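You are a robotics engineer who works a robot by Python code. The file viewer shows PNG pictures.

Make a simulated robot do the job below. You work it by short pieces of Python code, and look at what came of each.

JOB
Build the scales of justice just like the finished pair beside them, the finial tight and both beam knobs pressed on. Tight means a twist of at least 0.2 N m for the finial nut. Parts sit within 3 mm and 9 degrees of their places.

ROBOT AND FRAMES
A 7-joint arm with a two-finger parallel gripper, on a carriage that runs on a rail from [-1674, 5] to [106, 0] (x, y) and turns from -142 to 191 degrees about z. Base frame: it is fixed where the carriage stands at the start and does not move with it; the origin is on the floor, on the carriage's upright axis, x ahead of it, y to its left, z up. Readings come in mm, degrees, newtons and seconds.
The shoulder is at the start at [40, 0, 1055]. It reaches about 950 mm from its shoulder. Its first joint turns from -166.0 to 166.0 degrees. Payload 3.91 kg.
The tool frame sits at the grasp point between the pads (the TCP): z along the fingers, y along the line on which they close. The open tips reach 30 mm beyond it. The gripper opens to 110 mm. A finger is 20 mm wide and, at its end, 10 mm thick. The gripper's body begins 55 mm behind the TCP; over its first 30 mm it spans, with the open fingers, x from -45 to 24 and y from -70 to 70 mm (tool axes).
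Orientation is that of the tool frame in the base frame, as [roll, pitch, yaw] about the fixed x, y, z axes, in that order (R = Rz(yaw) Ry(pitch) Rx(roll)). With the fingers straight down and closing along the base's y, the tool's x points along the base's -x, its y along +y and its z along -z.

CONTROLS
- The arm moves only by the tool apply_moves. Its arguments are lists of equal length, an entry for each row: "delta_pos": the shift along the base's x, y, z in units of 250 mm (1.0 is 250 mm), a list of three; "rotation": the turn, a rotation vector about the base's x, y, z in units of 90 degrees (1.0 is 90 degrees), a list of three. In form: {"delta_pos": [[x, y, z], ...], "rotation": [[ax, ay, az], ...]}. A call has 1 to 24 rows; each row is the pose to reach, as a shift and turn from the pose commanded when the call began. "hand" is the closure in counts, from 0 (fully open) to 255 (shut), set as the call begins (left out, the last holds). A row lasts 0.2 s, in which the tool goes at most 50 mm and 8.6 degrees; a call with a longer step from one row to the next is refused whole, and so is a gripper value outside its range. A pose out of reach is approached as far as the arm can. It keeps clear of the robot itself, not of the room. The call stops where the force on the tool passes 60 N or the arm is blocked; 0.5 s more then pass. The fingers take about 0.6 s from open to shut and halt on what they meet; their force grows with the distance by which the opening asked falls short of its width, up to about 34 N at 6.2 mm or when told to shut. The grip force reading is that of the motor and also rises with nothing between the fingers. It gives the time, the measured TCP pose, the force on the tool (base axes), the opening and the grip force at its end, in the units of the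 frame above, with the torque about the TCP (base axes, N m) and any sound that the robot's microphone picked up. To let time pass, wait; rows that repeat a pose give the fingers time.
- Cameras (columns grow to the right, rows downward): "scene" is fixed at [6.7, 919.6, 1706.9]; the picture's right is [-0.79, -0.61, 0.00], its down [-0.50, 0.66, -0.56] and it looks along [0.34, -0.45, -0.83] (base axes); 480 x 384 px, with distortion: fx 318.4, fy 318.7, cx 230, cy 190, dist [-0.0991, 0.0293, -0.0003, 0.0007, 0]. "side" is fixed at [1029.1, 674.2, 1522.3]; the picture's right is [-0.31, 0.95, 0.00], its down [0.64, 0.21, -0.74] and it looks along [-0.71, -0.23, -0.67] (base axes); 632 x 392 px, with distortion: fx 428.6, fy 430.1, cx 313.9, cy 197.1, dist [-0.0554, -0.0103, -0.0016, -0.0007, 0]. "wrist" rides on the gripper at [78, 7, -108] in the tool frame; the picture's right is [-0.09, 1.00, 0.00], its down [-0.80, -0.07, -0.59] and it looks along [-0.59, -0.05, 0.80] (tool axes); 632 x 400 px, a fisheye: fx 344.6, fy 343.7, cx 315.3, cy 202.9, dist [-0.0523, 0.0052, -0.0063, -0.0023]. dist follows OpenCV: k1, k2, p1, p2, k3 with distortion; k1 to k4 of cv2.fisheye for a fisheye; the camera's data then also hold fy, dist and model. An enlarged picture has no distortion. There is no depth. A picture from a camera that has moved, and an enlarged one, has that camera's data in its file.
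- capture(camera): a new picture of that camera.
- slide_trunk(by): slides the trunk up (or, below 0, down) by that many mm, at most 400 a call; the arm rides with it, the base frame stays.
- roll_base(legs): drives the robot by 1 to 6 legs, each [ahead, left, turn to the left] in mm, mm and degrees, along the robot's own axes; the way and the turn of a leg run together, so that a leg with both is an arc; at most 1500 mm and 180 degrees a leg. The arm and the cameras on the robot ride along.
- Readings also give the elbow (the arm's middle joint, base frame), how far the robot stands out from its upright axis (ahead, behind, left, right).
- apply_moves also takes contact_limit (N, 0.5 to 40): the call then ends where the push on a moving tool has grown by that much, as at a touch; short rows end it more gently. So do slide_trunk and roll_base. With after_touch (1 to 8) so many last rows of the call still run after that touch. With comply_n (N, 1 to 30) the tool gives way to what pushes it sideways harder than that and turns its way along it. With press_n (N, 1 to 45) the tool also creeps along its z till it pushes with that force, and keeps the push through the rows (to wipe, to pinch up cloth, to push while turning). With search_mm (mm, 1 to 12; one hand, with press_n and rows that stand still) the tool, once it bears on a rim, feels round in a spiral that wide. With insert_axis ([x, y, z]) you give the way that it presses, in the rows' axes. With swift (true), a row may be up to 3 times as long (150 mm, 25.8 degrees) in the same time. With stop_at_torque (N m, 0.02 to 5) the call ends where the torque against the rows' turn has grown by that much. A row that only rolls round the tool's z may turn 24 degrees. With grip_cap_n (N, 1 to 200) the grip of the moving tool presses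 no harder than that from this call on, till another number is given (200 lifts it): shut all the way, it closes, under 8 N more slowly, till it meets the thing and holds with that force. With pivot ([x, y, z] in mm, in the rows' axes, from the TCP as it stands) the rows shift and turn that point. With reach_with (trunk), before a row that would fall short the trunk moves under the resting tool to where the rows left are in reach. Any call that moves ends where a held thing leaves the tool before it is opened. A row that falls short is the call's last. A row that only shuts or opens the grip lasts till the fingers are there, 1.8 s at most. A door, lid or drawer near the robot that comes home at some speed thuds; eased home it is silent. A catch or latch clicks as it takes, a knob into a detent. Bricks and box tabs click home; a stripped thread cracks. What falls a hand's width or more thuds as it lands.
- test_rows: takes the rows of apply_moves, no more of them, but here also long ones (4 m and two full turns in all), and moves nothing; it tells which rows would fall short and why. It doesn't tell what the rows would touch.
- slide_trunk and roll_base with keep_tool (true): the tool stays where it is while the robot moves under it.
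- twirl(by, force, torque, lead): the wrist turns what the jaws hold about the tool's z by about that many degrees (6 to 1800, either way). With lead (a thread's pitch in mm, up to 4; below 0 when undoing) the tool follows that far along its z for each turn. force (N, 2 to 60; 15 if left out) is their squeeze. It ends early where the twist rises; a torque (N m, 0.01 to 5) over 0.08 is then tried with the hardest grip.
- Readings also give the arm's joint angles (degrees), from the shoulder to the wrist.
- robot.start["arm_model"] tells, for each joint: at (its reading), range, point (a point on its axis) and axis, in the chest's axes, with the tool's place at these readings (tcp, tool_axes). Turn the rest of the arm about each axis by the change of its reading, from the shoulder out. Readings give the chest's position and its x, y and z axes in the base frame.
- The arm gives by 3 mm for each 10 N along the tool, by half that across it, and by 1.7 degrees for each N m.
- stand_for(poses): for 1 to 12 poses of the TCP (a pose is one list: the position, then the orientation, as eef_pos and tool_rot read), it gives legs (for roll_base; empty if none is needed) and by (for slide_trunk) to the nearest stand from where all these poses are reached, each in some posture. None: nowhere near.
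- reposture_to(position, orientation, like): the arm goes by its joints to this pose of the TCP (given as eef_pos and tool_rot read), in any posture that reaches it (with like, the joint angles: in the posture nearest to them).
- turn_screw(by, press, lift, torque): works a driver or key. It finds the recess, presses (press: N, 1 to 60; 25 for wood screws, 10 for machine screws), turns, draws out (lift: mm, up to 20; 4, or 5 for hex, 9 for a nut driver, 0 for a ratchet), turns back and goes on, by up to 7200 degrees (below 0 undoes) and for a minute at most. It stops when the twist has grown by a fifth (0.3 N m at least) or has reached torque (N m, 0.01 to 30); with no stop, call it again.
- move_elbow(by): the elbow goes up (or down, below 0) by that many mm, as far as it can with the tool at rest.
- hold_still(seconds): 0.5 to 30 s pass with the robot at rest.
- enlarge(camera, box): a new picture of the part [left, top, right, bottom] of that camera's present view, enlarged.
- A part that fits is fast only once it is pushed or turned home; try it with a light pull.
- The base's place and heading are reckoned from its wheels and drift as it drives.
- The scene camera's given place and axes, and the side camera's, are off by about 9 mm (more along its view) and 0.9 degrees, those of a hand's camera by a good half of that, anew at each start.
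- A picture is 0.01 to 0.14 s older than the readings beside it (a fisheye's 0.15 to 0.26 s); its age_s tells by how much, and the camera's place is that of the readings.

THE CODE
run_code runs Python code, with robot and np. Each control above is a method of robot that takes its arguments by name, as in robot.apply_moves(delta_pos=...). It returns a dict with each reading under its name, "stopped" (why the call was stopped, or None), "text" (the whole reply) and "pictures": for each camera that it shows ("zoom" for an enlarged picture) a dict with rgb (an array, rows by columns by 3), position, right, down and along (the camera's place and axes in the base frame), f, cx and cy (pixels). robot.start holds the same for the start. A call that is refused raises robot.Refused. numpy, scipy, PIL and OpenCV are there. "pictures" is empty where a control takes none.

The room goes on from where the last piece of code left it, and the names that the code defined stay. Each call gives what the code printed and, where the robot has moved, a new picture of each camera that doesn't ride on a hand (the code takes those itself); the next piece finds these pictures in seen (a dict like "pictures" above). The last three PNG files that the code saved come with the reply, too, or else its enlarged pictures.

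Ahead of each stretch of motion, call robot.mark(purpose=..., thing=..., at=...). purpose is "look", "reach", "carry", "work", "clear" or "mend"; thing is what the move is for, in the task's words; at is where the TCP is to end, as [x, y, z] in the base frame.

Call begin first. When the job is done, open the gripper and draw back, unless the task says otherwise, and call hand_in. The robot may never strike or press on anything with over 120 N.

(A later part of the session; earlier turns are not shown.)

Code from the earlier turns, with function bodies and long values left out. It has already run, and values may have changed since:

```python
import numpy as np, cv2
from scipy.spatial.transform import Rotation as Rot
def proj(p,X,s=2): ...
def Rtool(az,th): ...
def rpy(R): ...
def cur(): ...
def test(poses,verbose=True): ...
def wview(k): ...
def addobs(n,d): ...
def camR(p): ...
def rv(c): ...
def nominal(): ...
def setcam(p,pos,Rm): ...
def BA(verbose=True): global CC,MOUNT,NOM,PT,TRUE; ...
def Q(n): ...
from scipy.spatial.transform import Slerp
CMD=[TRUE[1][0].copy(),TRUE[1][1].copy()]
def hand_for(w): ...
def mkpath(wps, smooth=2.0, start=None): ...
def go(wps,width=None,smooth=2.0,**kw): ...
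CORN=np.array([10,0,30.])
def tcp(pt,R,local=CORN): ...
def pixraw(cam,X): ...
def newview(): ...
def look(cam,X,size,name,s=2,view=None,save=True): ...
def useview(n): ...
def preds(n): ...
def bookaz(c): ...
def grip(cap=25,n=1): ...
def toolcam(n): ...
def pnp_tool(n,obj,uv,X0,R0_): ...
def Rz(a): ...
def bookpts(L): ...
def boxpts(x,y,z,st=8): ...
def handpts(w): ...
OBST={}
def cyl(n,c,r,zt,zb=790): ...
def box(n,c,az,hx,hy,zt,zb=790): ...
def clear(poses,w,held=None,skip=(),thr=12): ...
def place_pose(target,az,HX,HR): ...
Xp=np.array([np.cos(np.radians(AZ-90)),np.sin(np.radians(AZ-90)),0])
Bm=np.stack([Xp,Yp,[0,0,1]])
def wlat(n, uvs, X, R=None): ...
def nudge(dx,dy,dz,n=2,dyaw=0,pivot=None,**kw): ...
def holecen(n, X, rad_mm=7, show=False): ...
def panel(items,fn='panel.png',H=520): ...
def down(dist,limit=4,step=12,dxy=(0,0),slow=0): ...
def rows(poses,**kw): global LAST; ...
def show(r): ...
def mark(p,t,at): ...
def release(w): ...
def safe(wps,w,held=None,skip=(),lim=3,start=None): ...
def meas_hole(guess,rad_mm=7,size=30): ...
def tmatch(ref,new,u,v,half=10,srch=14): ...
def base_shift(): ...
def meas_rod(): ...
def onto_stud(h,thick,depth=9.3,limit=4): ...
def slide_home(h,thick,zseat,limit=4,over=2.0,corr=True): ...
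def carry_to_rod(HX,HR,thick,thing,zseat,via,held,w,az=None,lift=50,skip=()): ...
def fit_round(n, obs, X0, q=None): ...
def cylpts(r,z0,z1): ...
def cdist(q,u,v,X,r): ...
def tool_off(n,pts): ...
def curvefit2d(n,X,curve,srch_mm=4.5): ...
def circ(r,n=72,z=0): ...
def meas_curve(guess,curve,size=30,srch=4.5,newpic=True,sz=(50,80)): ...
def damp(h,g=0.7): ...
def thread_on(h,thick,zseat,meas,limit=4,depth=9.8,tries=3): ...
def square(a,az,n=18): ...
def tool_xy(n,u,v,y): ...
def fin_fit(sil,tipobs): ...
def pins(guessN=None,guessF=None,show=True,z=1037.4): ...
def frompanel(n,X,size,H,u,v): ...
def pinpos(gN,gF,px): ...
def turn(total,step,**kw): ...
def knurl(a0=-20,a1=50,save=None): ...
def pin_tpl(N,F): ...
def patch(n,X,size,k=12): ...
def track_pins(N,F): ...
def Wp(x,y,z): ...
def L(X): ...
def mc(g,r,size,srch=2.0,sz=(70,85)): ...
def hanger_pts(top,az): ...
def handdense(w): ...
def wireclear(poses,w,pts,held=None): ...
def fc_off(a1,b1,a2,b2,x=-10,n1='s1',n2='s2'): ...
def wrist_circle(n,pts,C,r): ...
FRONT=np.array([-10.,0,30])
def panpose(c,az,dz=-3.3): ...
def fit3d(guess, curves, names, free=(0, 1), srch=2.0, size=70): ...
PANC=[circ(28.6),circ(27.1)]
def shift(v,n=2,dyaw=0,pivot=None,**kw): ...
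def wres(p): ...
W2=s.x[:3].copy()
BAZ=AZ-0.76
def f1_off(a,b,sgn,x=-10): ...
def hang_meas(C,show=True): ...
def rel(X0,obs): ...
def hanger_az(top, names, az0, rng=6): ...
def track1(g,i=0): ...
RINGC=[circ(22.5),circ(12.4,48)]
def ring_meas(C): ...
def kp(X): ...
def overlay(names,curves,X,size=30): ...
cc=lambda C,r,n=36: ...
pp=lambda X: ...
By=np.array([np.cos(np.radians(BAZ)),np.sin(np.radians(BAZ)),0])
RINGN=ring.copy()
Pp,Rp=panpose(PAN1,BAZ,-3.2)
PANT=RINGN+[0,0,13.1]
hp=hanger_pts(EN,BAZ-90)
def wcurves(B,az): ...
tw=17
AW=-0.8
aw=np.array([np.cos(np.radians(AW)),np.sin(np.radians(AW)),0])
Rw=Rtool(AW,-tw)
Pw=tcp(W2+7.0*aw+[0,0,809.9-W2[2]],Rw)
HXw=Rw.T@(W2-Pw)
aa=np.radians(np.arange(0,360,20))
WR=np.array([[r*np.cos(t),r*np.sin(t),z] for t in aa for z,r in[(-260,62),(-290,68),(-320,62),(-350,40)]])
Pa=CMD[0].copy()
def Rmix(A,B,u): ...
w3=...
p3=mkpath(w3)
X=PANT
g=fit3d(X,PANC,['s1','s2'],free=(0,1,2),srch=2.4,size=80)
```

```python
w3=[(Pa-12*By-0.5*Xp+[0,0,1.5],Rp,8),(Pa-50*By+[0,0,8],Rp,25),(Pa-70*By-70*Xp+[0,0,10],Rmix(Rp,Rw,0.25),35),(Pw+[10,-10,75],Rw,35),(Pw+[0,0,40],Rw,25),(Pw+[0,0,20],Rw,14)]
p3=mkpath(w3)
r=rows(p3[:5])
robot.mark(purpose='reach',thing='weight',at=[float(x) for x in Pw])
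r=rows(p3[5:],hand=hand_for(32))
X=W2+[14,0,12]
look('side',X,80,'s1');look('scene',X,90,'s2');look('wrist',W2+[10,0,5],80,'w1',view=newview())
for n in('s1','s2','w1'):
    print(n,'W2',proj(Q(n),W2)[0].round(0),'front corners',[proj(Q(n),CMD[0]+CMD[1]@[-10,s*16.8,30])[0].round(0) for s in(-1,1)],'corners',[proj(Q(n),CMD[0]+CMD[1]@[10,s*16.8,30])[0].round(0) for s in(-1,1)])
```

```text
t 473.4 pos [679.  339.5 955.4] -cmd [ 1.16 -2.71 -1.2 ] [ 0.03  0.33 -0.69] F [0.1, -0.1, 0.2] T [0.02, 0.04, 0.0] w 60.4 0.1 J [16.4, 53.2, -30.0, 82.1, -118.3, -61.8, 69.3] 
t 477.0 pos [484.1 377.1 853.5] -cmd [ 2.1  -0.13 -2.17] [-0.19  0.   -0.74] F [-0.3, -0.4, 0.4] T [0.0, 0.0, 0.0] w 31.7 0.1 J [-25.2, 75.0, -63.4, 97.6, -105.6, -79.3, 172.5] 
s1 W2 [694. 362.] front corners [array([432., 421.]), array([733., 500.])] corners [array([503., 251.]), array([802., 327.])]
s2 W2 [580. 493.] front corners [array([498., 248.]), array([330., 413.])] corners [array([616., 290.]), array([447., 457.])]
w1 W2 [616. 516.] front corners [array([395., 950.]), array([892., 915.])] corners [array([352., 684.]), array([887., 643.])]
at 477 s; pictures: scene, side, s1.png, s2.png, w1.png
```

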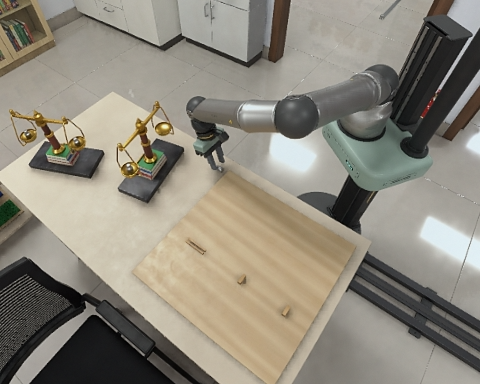

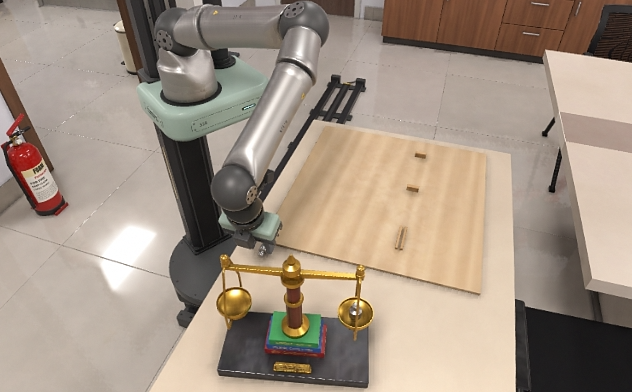

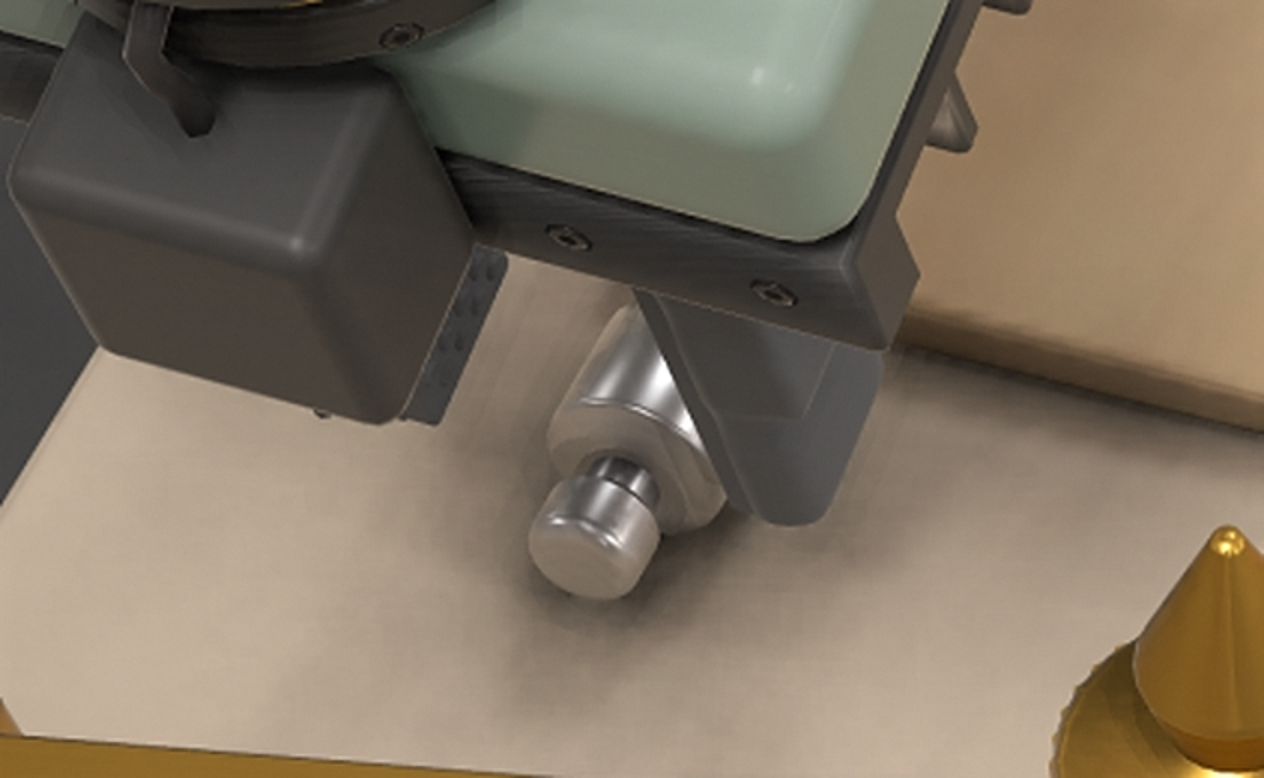

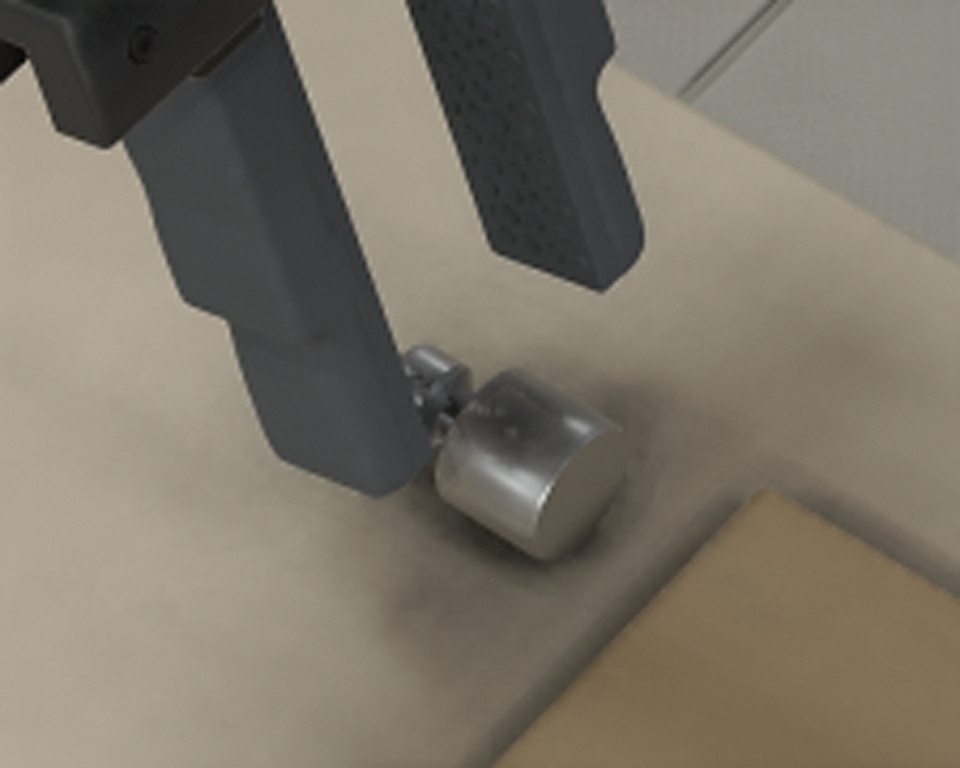

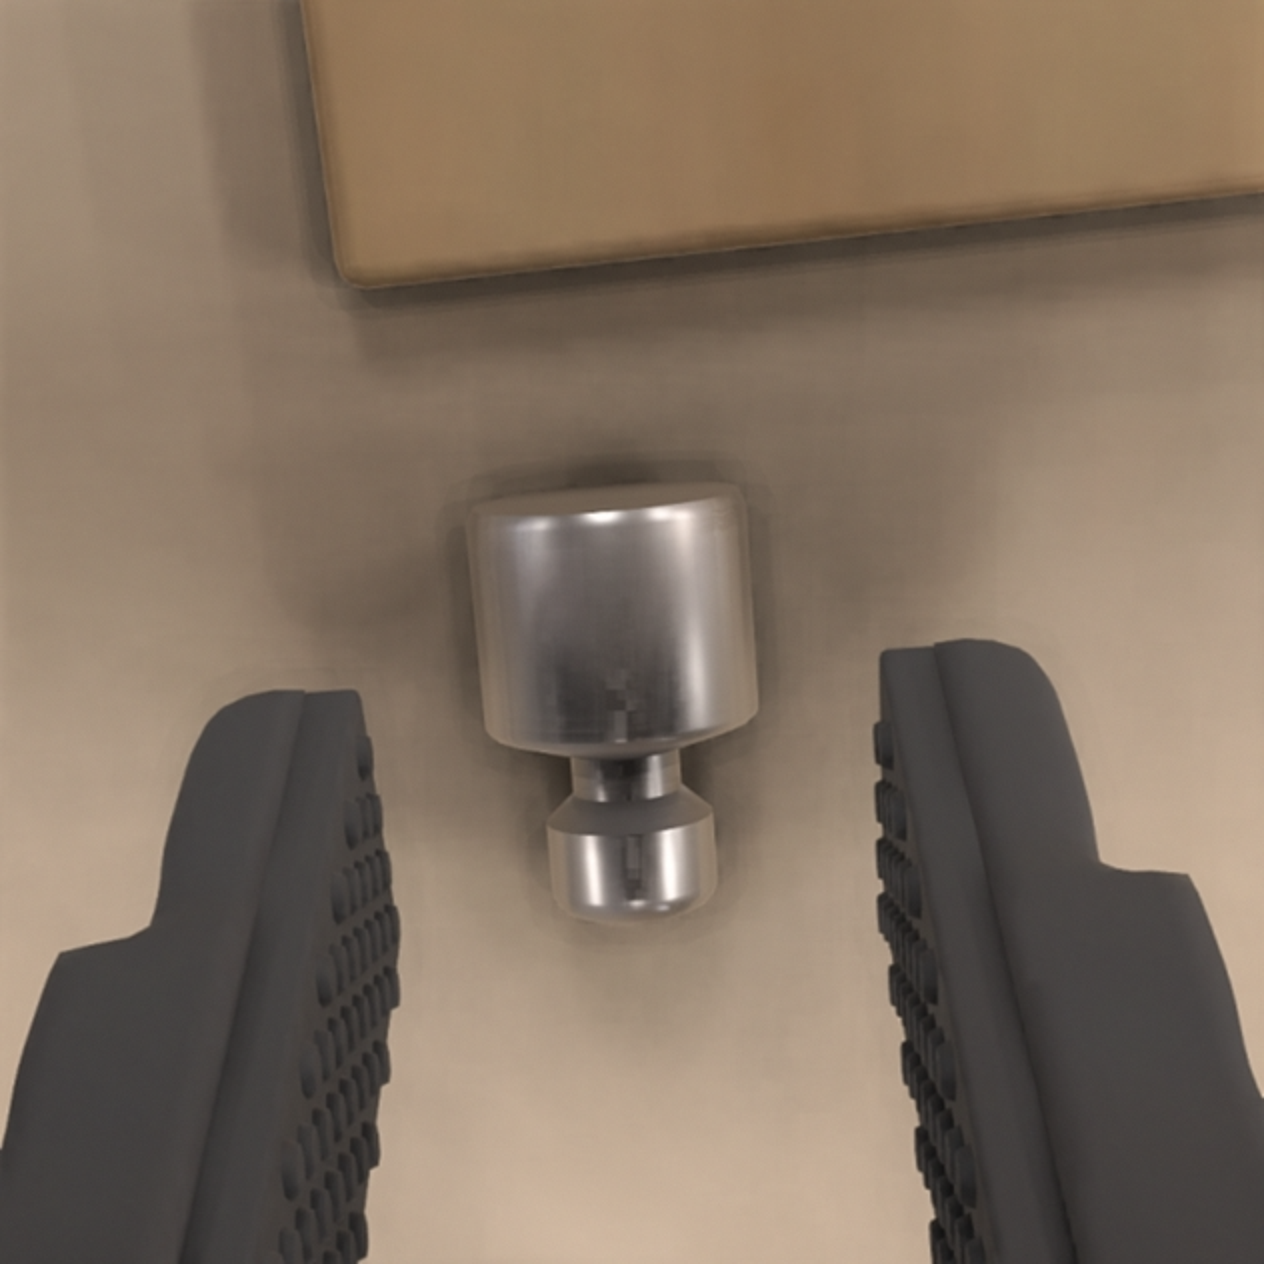

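```python
oa=f1_off((437,425),(491,250),-1,x=-10);ob=f1_off((508,258),(603,293),-1,x=10)
print((oa+ob)/2)
look('side',PANT,85,'hs',save=False);look('scene',PANT,95,'hc',save=False)
PANN=fit3d(PANT,PANC,['hs','hc'],free=(0,1,2),srch=2.4,size=80);print('pan',L(PANN),'ring before',L(RINGN),knurl())
panel([(n,PANN,100,[proj(Q(n),PANN+c,1) for c in PANC]+[proj(Q(n),RINGN+RINGC[0]-[0,0,4],1)]+[proj(Q(n),hp[:-76][:len(hp[:-76])//2],1),proj(Q(n),hp[:-76][len(hp[:-76])//2:],1)]) for n in('hs','hc')],H=600)
```

```text
[0.1, 0.1] true-CMD [0.43 0.71 0.13] tool [-0.36  0.72 -0.25]
[0.2, 0.2] true-CMD [0.92 1.02 0.08] tool [-0.85  1.04 -0.35]
[0.68 0.87 0.11]
pan [ -1.99 -99.76 930.06] ring before [ -1.02 -99.42 916.96] (np.float64(6.2), np.float64(1.0))
at 477 s; pictures: panel.png
```

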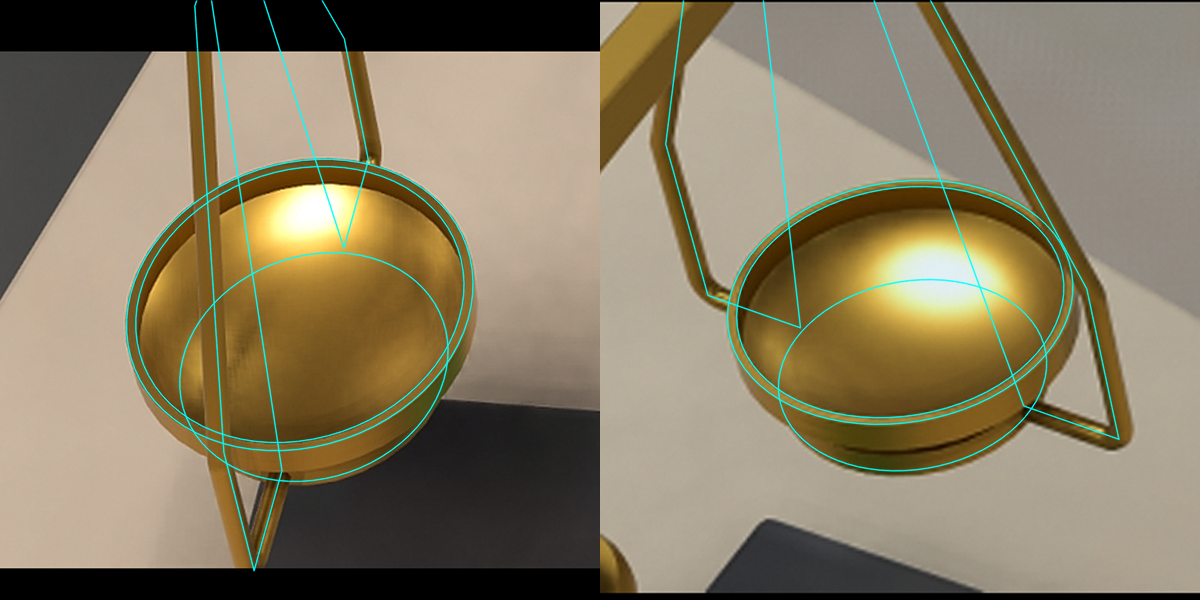

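```python
CMD[0]=CMD[0]+(oa+ob)/2
r=go([(Pw+[0,0,9],Rw,11),(Pw,Rw,5)],width=26,smooth=1.0)
X=W2+[14,0,3]
look('side',X,60,'s1');look('scene',X,70,'s2');look('wrist',W2+[10,0,3],60,'w1',view=newview())
for n in('s1','s2','w1'):
    print(n,'W2',proj(Q(n),W2)[0].round(0),'front corners',[proj(Q(n),CMD[0]+CMD[1]@[-10,s*13.8,30])[0].round(0) for s in(-1,1)],'corners',[proj(Q(n),CMD[0]+CMD[1]@[10,s*13.8,30])[0].round(0) for s in(-1,1)])
```

```text
t 478.1 pos [483.5 374.4 834.4] -cmd [ 1.5  -2.83 -1.27] [ 0.   0.1 -0.6] F [-0.7, 0.6, 0.1] T [0.02, 0.01, 0.01] w 25.6 0.0 J [-24.6, 76.5, -61.8, 97.2, -104.2, -77.9, 172.0] 
s1 W2 [699. 285.] front corners [array([413., 541.]), array([736., 626.])] corners [array([506., 317.]), array([827., 400.])]
s2 W2 [564. 451.] front corners [array([473., 320.]), array([337., 454.])] corners [array([589., 362.]), array([453., 499.])]
w1 W2 [613. 457.] front corners [array([406., 938.]), array([905., 903.])] corners [array([357., 613.]), array([894., 572.])]
at 478 s; pictures: scene, side, s1.png, s2.png, w1.png
```

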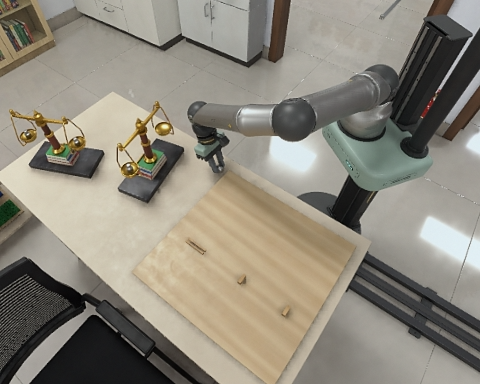

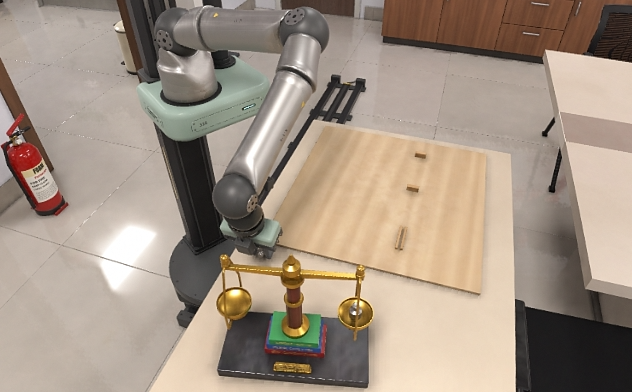

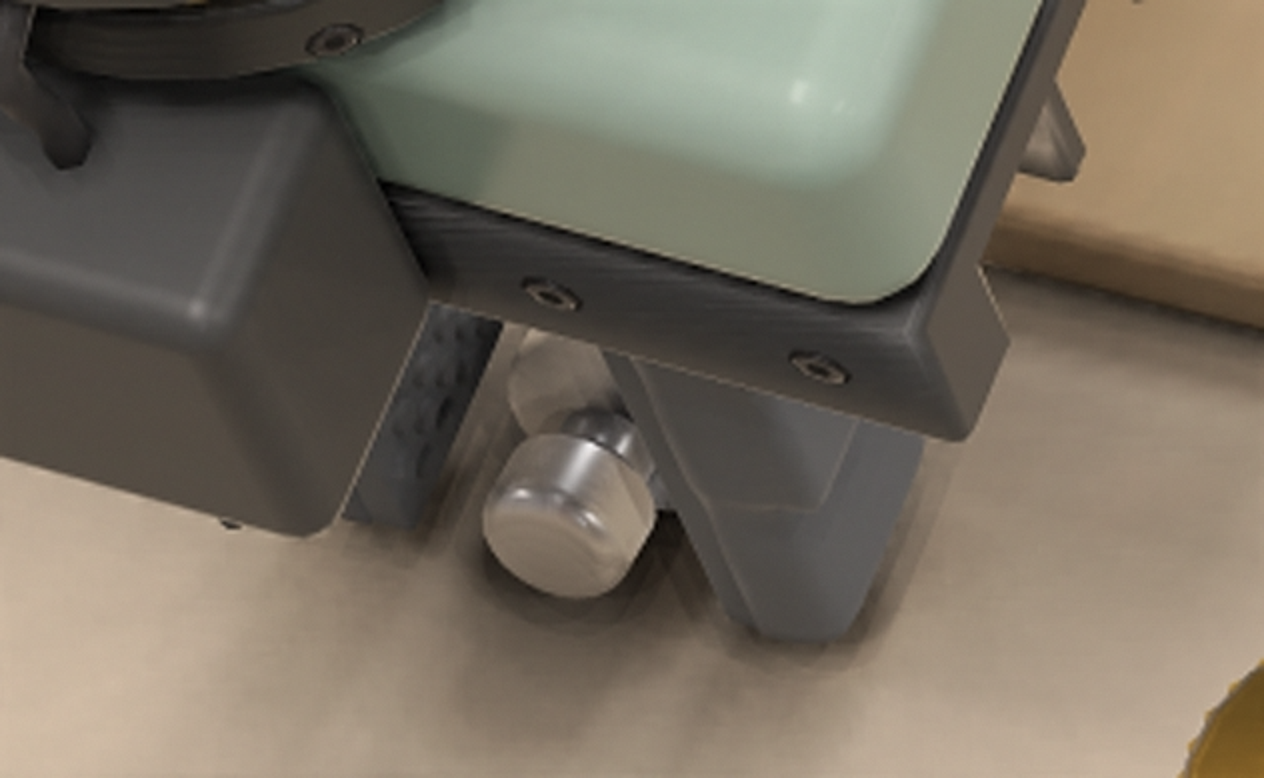

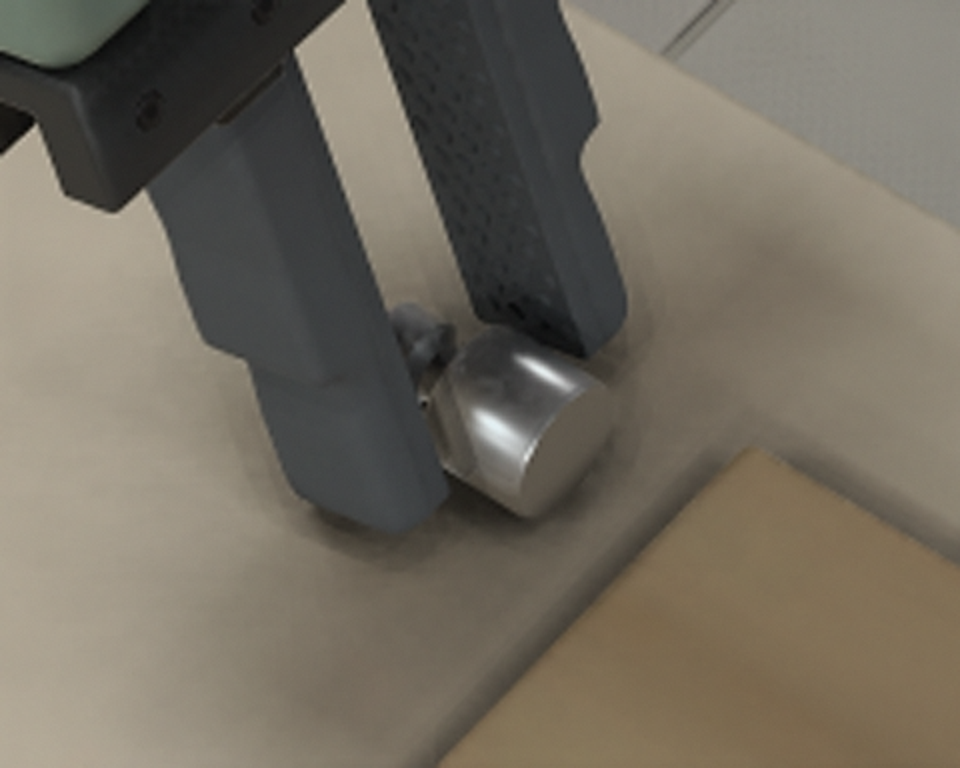

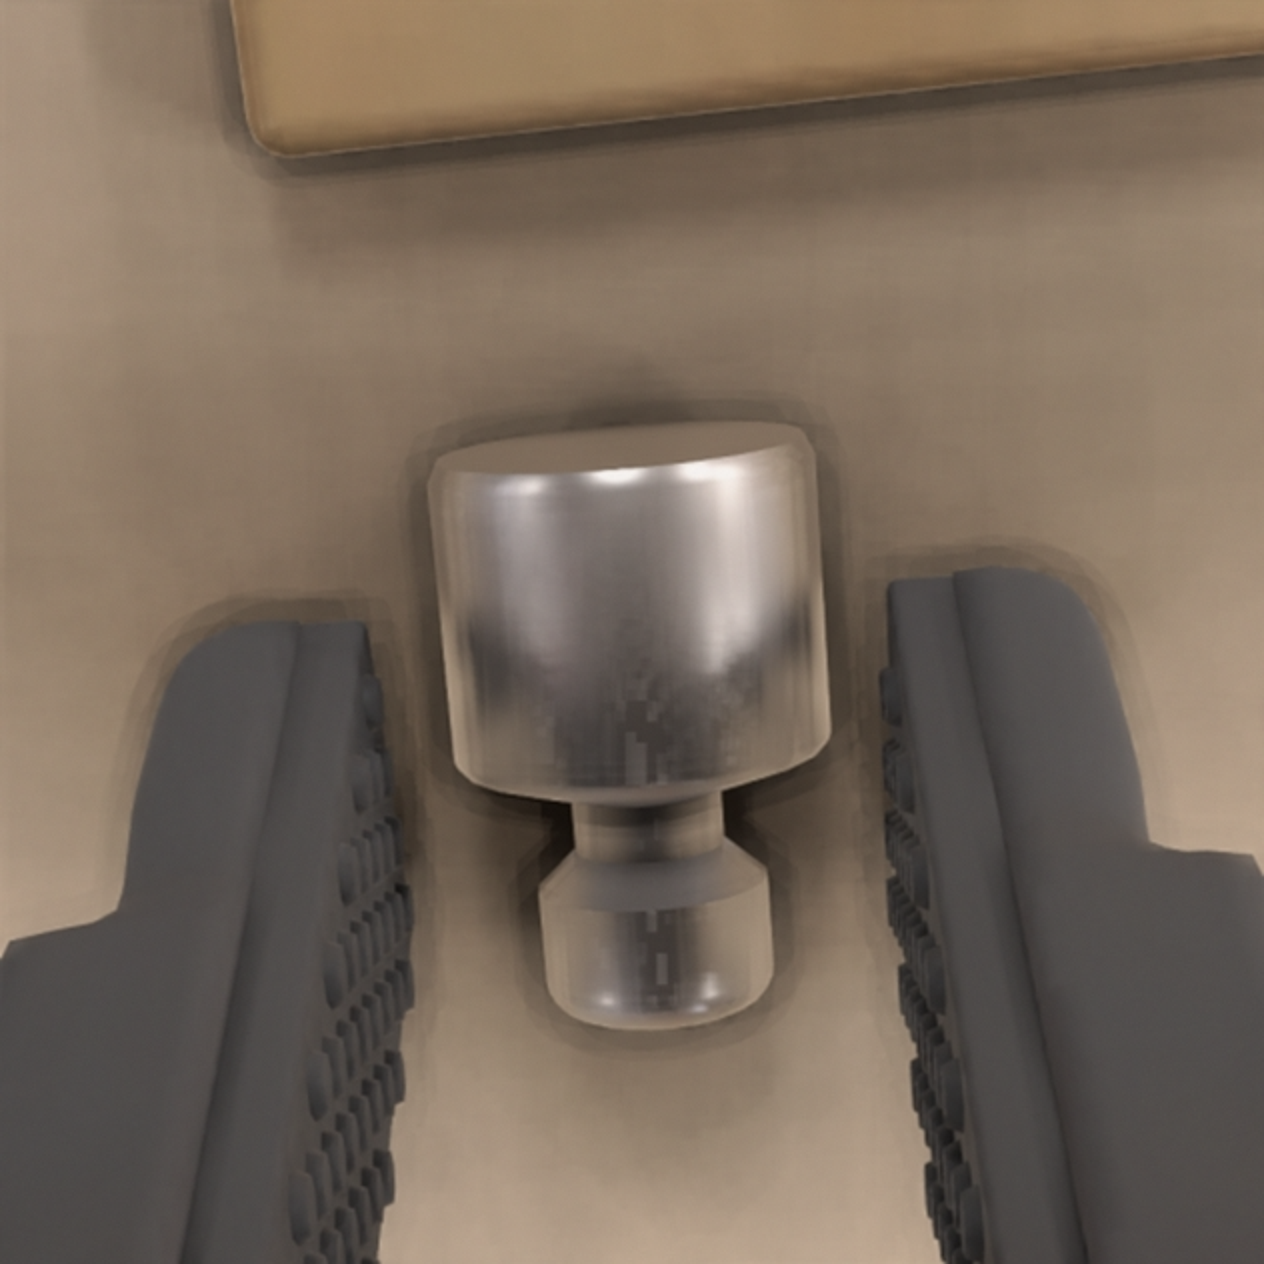

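```python
oa=f1_off((413,531),(477,317),-1,x=-10)
Pt=CMD[0]+oa
print('front',Pt+Rw@FRONT,'corner',Pt+Rw@CORN,'W2',W2)
print(proj(Q('s2'),Pt+Rw@[10,-13.6,30])[0],'seen 585,358')
```

```text
[0.1, 0.1] true-CMD [-0.47 -0.38  0.64] tool [ 0.63 -0.39 -0.48]
front [482.32 376.84 804.7 ] corner [463.2  377.11 810.54] W2 [456.67 377.59 811.12]
[592.66 359.89] seen 585,358
at 478 s; pictures: none, as the robot has not moved
```

```python
CMD[0]=Pt
Pw2=Pw+[0,0,-0.65]
r=rows([(Pw2,Rw)],contact_limit=3)
r=grip(30,1)
look('side',X,60,'s1');look('scene',X,70,'s2');look('wrist',W2+[10,0,3],60,'w1',view=newview())
for n in('s1','s2','w1'):
    print(n,'W2',proj(Q(n),W2)[0].round(0),'front corners',[proj(Q(n),CMD[0]+CMD[1]@[-10,s*10.2,30])[0].round(0) for s in(-1,1)],'corners',[proj(Q(n),CMD[0]+CMD[1]@[10,s*10.2,30])[0].round(0) for s in(-1,1)])
panel([(n,W2+[14,0,0],50,[proj(Q(n),c,1) for c in wcurves(W2,-0.8)]) for n in('s1','s2')],H=600)
```

```text
t 478.5 pos [483.6 376.1 832.6] -cmd [ 1.6  -1.13 -2.42] [-0.09  0.1  -0.87] F [0.0, 0.1, 0.1] T [0.04, 0.0, 0.01] w 25.6 0.0 J [-24.5, 76.7, -61.8, 97.0, -104.1, -77.9, 172.1] 
t 479.1 pos [483.6 376.1 832.5] -cmd [ 1.6  -1.13 -2.52] [-0.09  0.1  -0.87] F [-0.3, 0.6, 1.1] T [0.02, -0.02, 0.01] w 18.7 31.0 J [-24.5, 76.7, -61.8, 96.9, -104.1, -77.8, 172.1] 
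   >> ['mean force: [0.23, 0.18, -0.12]']
s1 W2 [699. 285.] front corners [array([456., 557.]), array([695., 620.])] corners [array([548., 333.]), array([785., 394.])]
s2 W2 [564. 451.] front corners [array([456., 340.]), array([355., 440.])] corners [array([571., 383.]), array([471., 484.])]
w1 W2 [612. 454.] front corners [array([471., 927.]), array([838., 901.])] corners [array([427., 603.]), array([823., 573.])]
at 479 s; pictures: scene, side, s2.png, w1.png, panel.png
```

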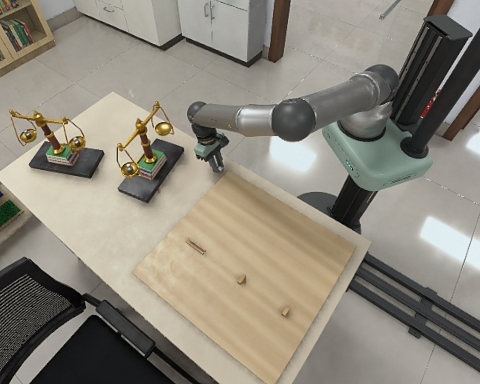

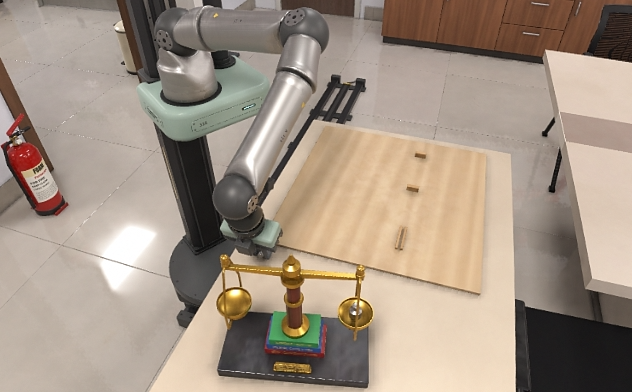

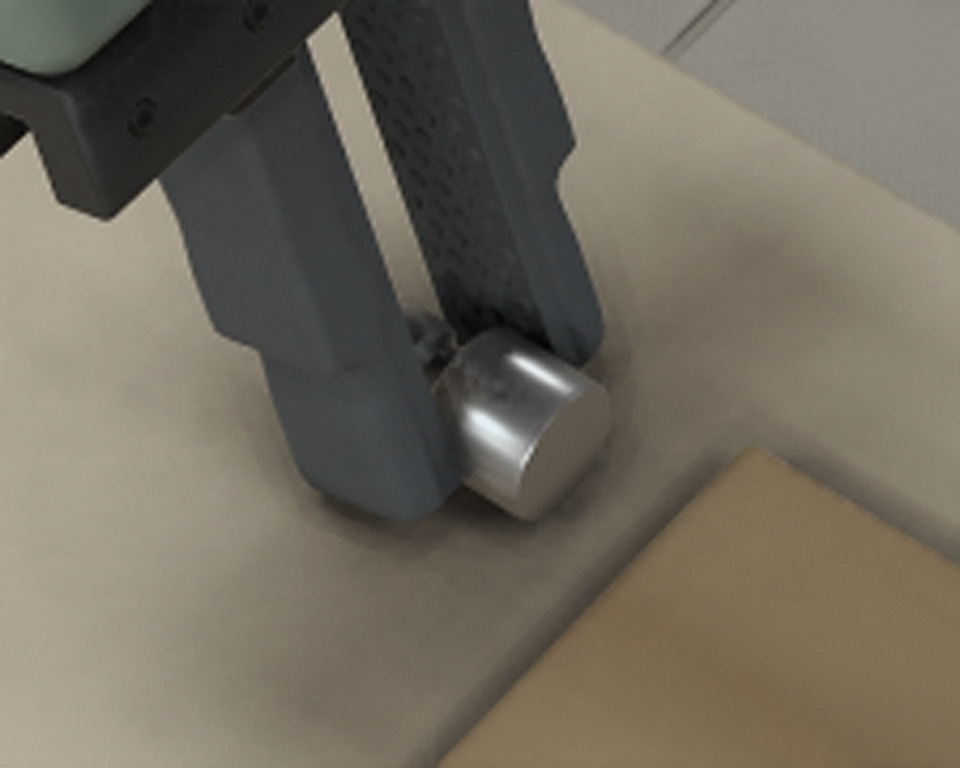

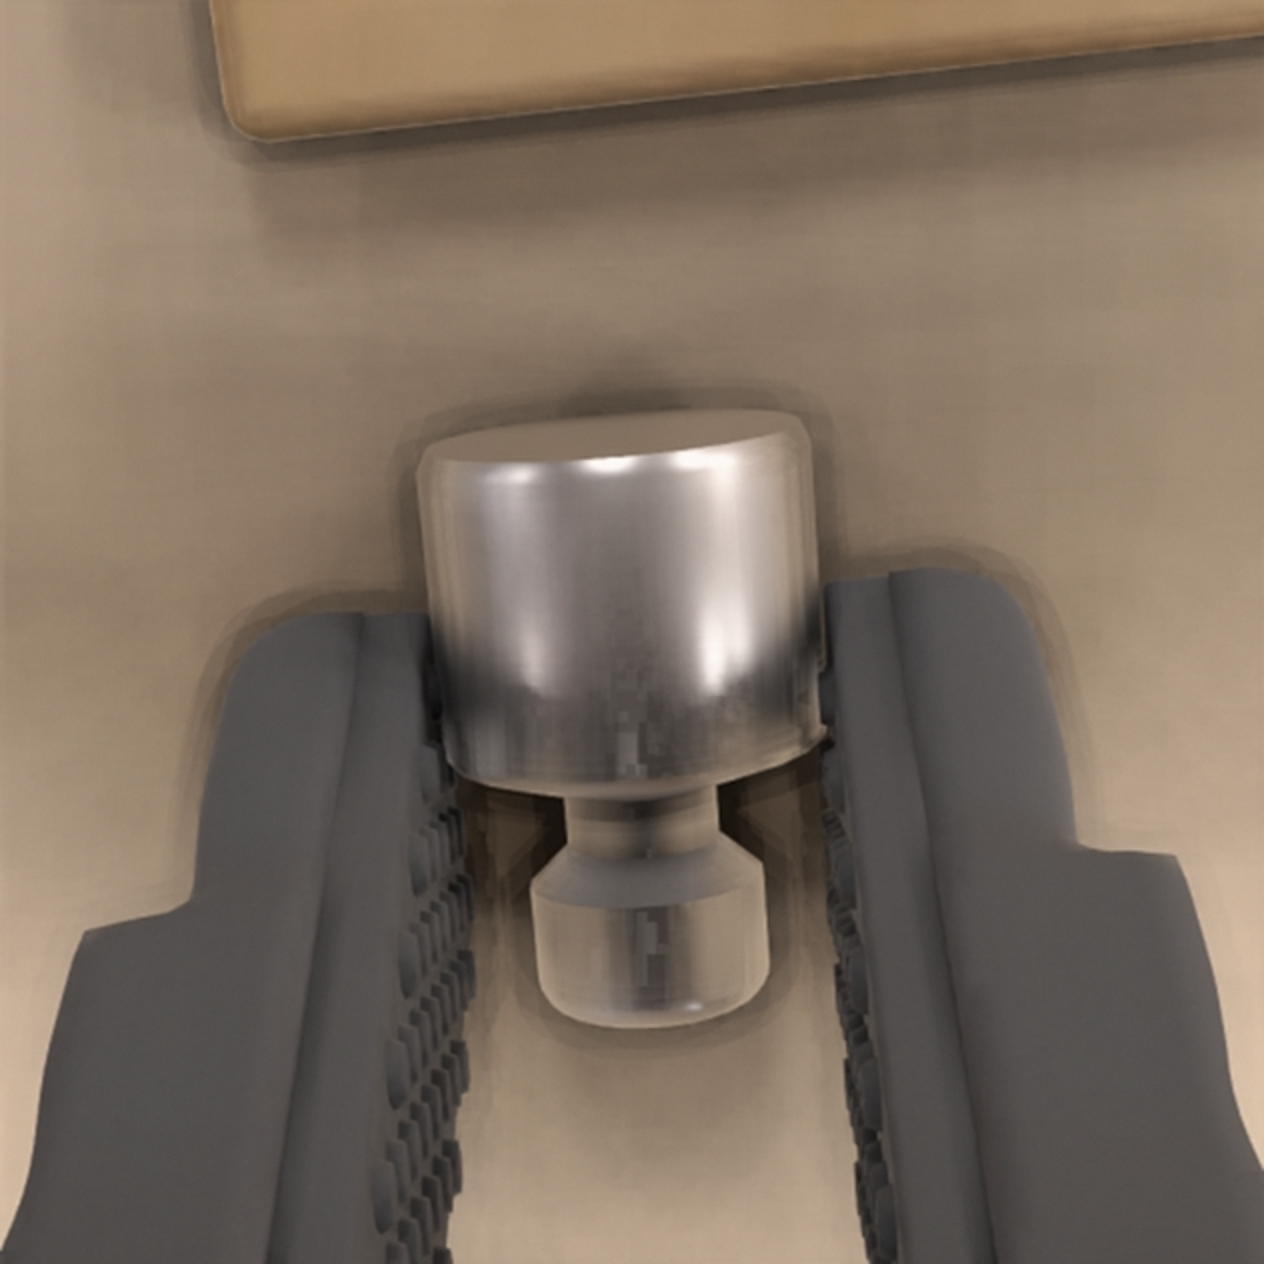

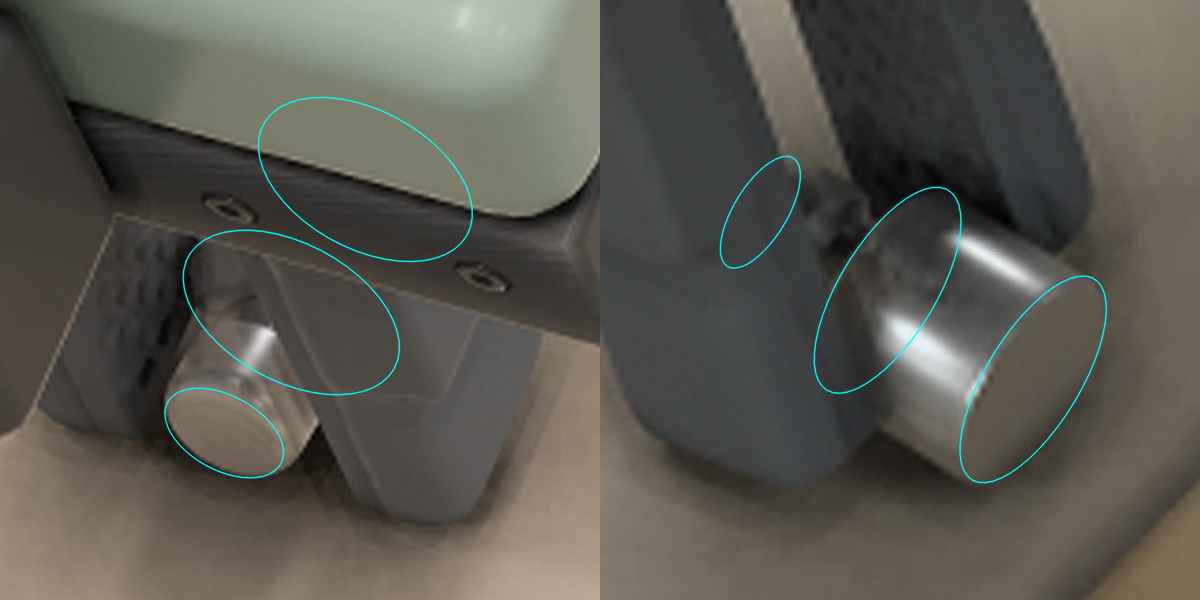

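```python
OBST.pop('w2',None)
HXw=CMD[1].T@(W2-0.4*aw-CMD[0]);AXw=CMD[1].T@aw;print(HXw)
Rq=Rtool(BAZ-8,90-tw);fq=np.array([Rq[0,2],Rq[1,2],0]);fq/=np.linalg.norm(fq)
FLOOR=PANN-[0,0,9.4]
wp_=lambda X,R=Rq:tcp(X,R,HXw)
heldw=HXw+np.vstack([circ(9.75,24),circ(9.75,24,15.5),circ(6,16,29.2)])@Rq
w4=[(CMD[0]+[0,0,35],Rw,18),(wp_(W2+[50,-15,95],Rmix(Rw,Rq,0.35)),Rmix(Rw,Rq,0.35),35),(wp_(FLOOR-80*fq-25*Xp+[0,0,24]),Rq,35),(wp_(FLOOR-45*fq+[0,0,20]),Rq,22),(wp_(FLOOR-8*fq+[0,0,18]),Rq,16),(wp_(FLOOR+[0,0,7]),Rq,7)]
p4=mkpath(w4);print(len(p4))
EXT=np.vstack([heldw,WR])
clear(p4,19,EXT,skip=('hN',),thr=45);wireclear(p4,19,hp,EXT)
print('lowest hand point',[round(float((P+handpts(19)@R.T)[:,2].min())) for P,R in p4])
test(p4[1::2]+p4[-1:]);
```

```text
[17.62  0.   30.37]
26
clearance {'beam': (44.8, 21, [-12.0, -0.0, 28.0]), 'board': (17.2, 0, [16.0, -7.0, 36.0]), 'ringN': (9.7, 25, [18.0, -10.0, 30.0]), 'panN': (-3.3, 25, [18.0, -10.0, 30.0])} of 26
wire clearance (np.float64(12.0), 22, [-10.0, 20.0, 28.0], [646.0, 418.0, 969.0])
lowest hand point [808, 821, 837, 850, 861, 874, 885, 896, 903, 907, 910, 914, 919, 924, 929, 919, 911, 905, 901, 899, 897, 896, 894, 890, 886, 885]
every row is in reach
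at 479 s; pictures: scene, side
```

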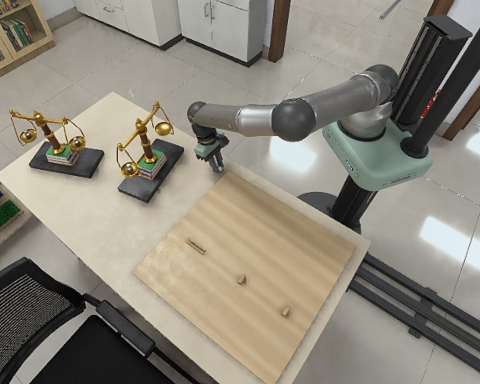

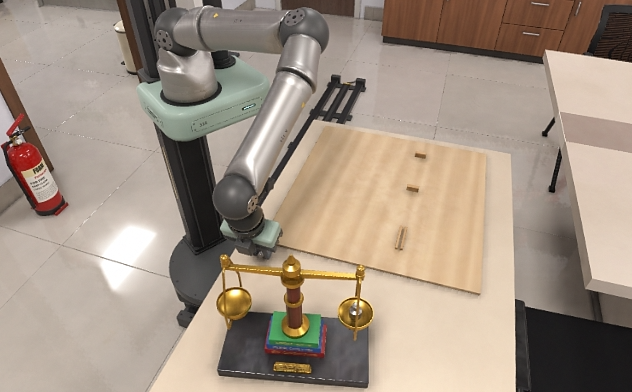

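```python
robot.mark(purpose='carry',thing='weight',at=[float(x) for x in wp_(FLOOR)])
w4a=w4[:3]+[(wp_(FLOOR-45*fq+[0,0,20]),Rq,18)]
print(len(mkpath(w4a)))
r=go(w4a)
B=CMD[0]+CMD[1]@HXw;X=B+[0,0,15]
look('side',X,60,'s1');look('scene',X,70,'s2');look('wrist',X,70,'w1',view=newview())
WC=[circ(9.75,48),circ(9.75,48,15.5),circ(5.0,36,29.2)]
panel([(n,X,55,[proj(Q(n),B+c,1) for c in WC]) for n in('s1','s2')],H=600)
```

```text
22
t 484.0 pos [685.9 353.5 964.4] -cmd [ 2.89 -1.69 -1.99] [-0.23  0.7  -0.24] F [0.1, -0.5, -0.6] T [0.01, -0.01, 0.04] w 18.6 29.7 J [17.2, 67.3, -40.8, 85.8, -66.5, -96.9, 42.9]
at 484 s; pictures: scene, side, s2.png, w1.png, panel.png
```

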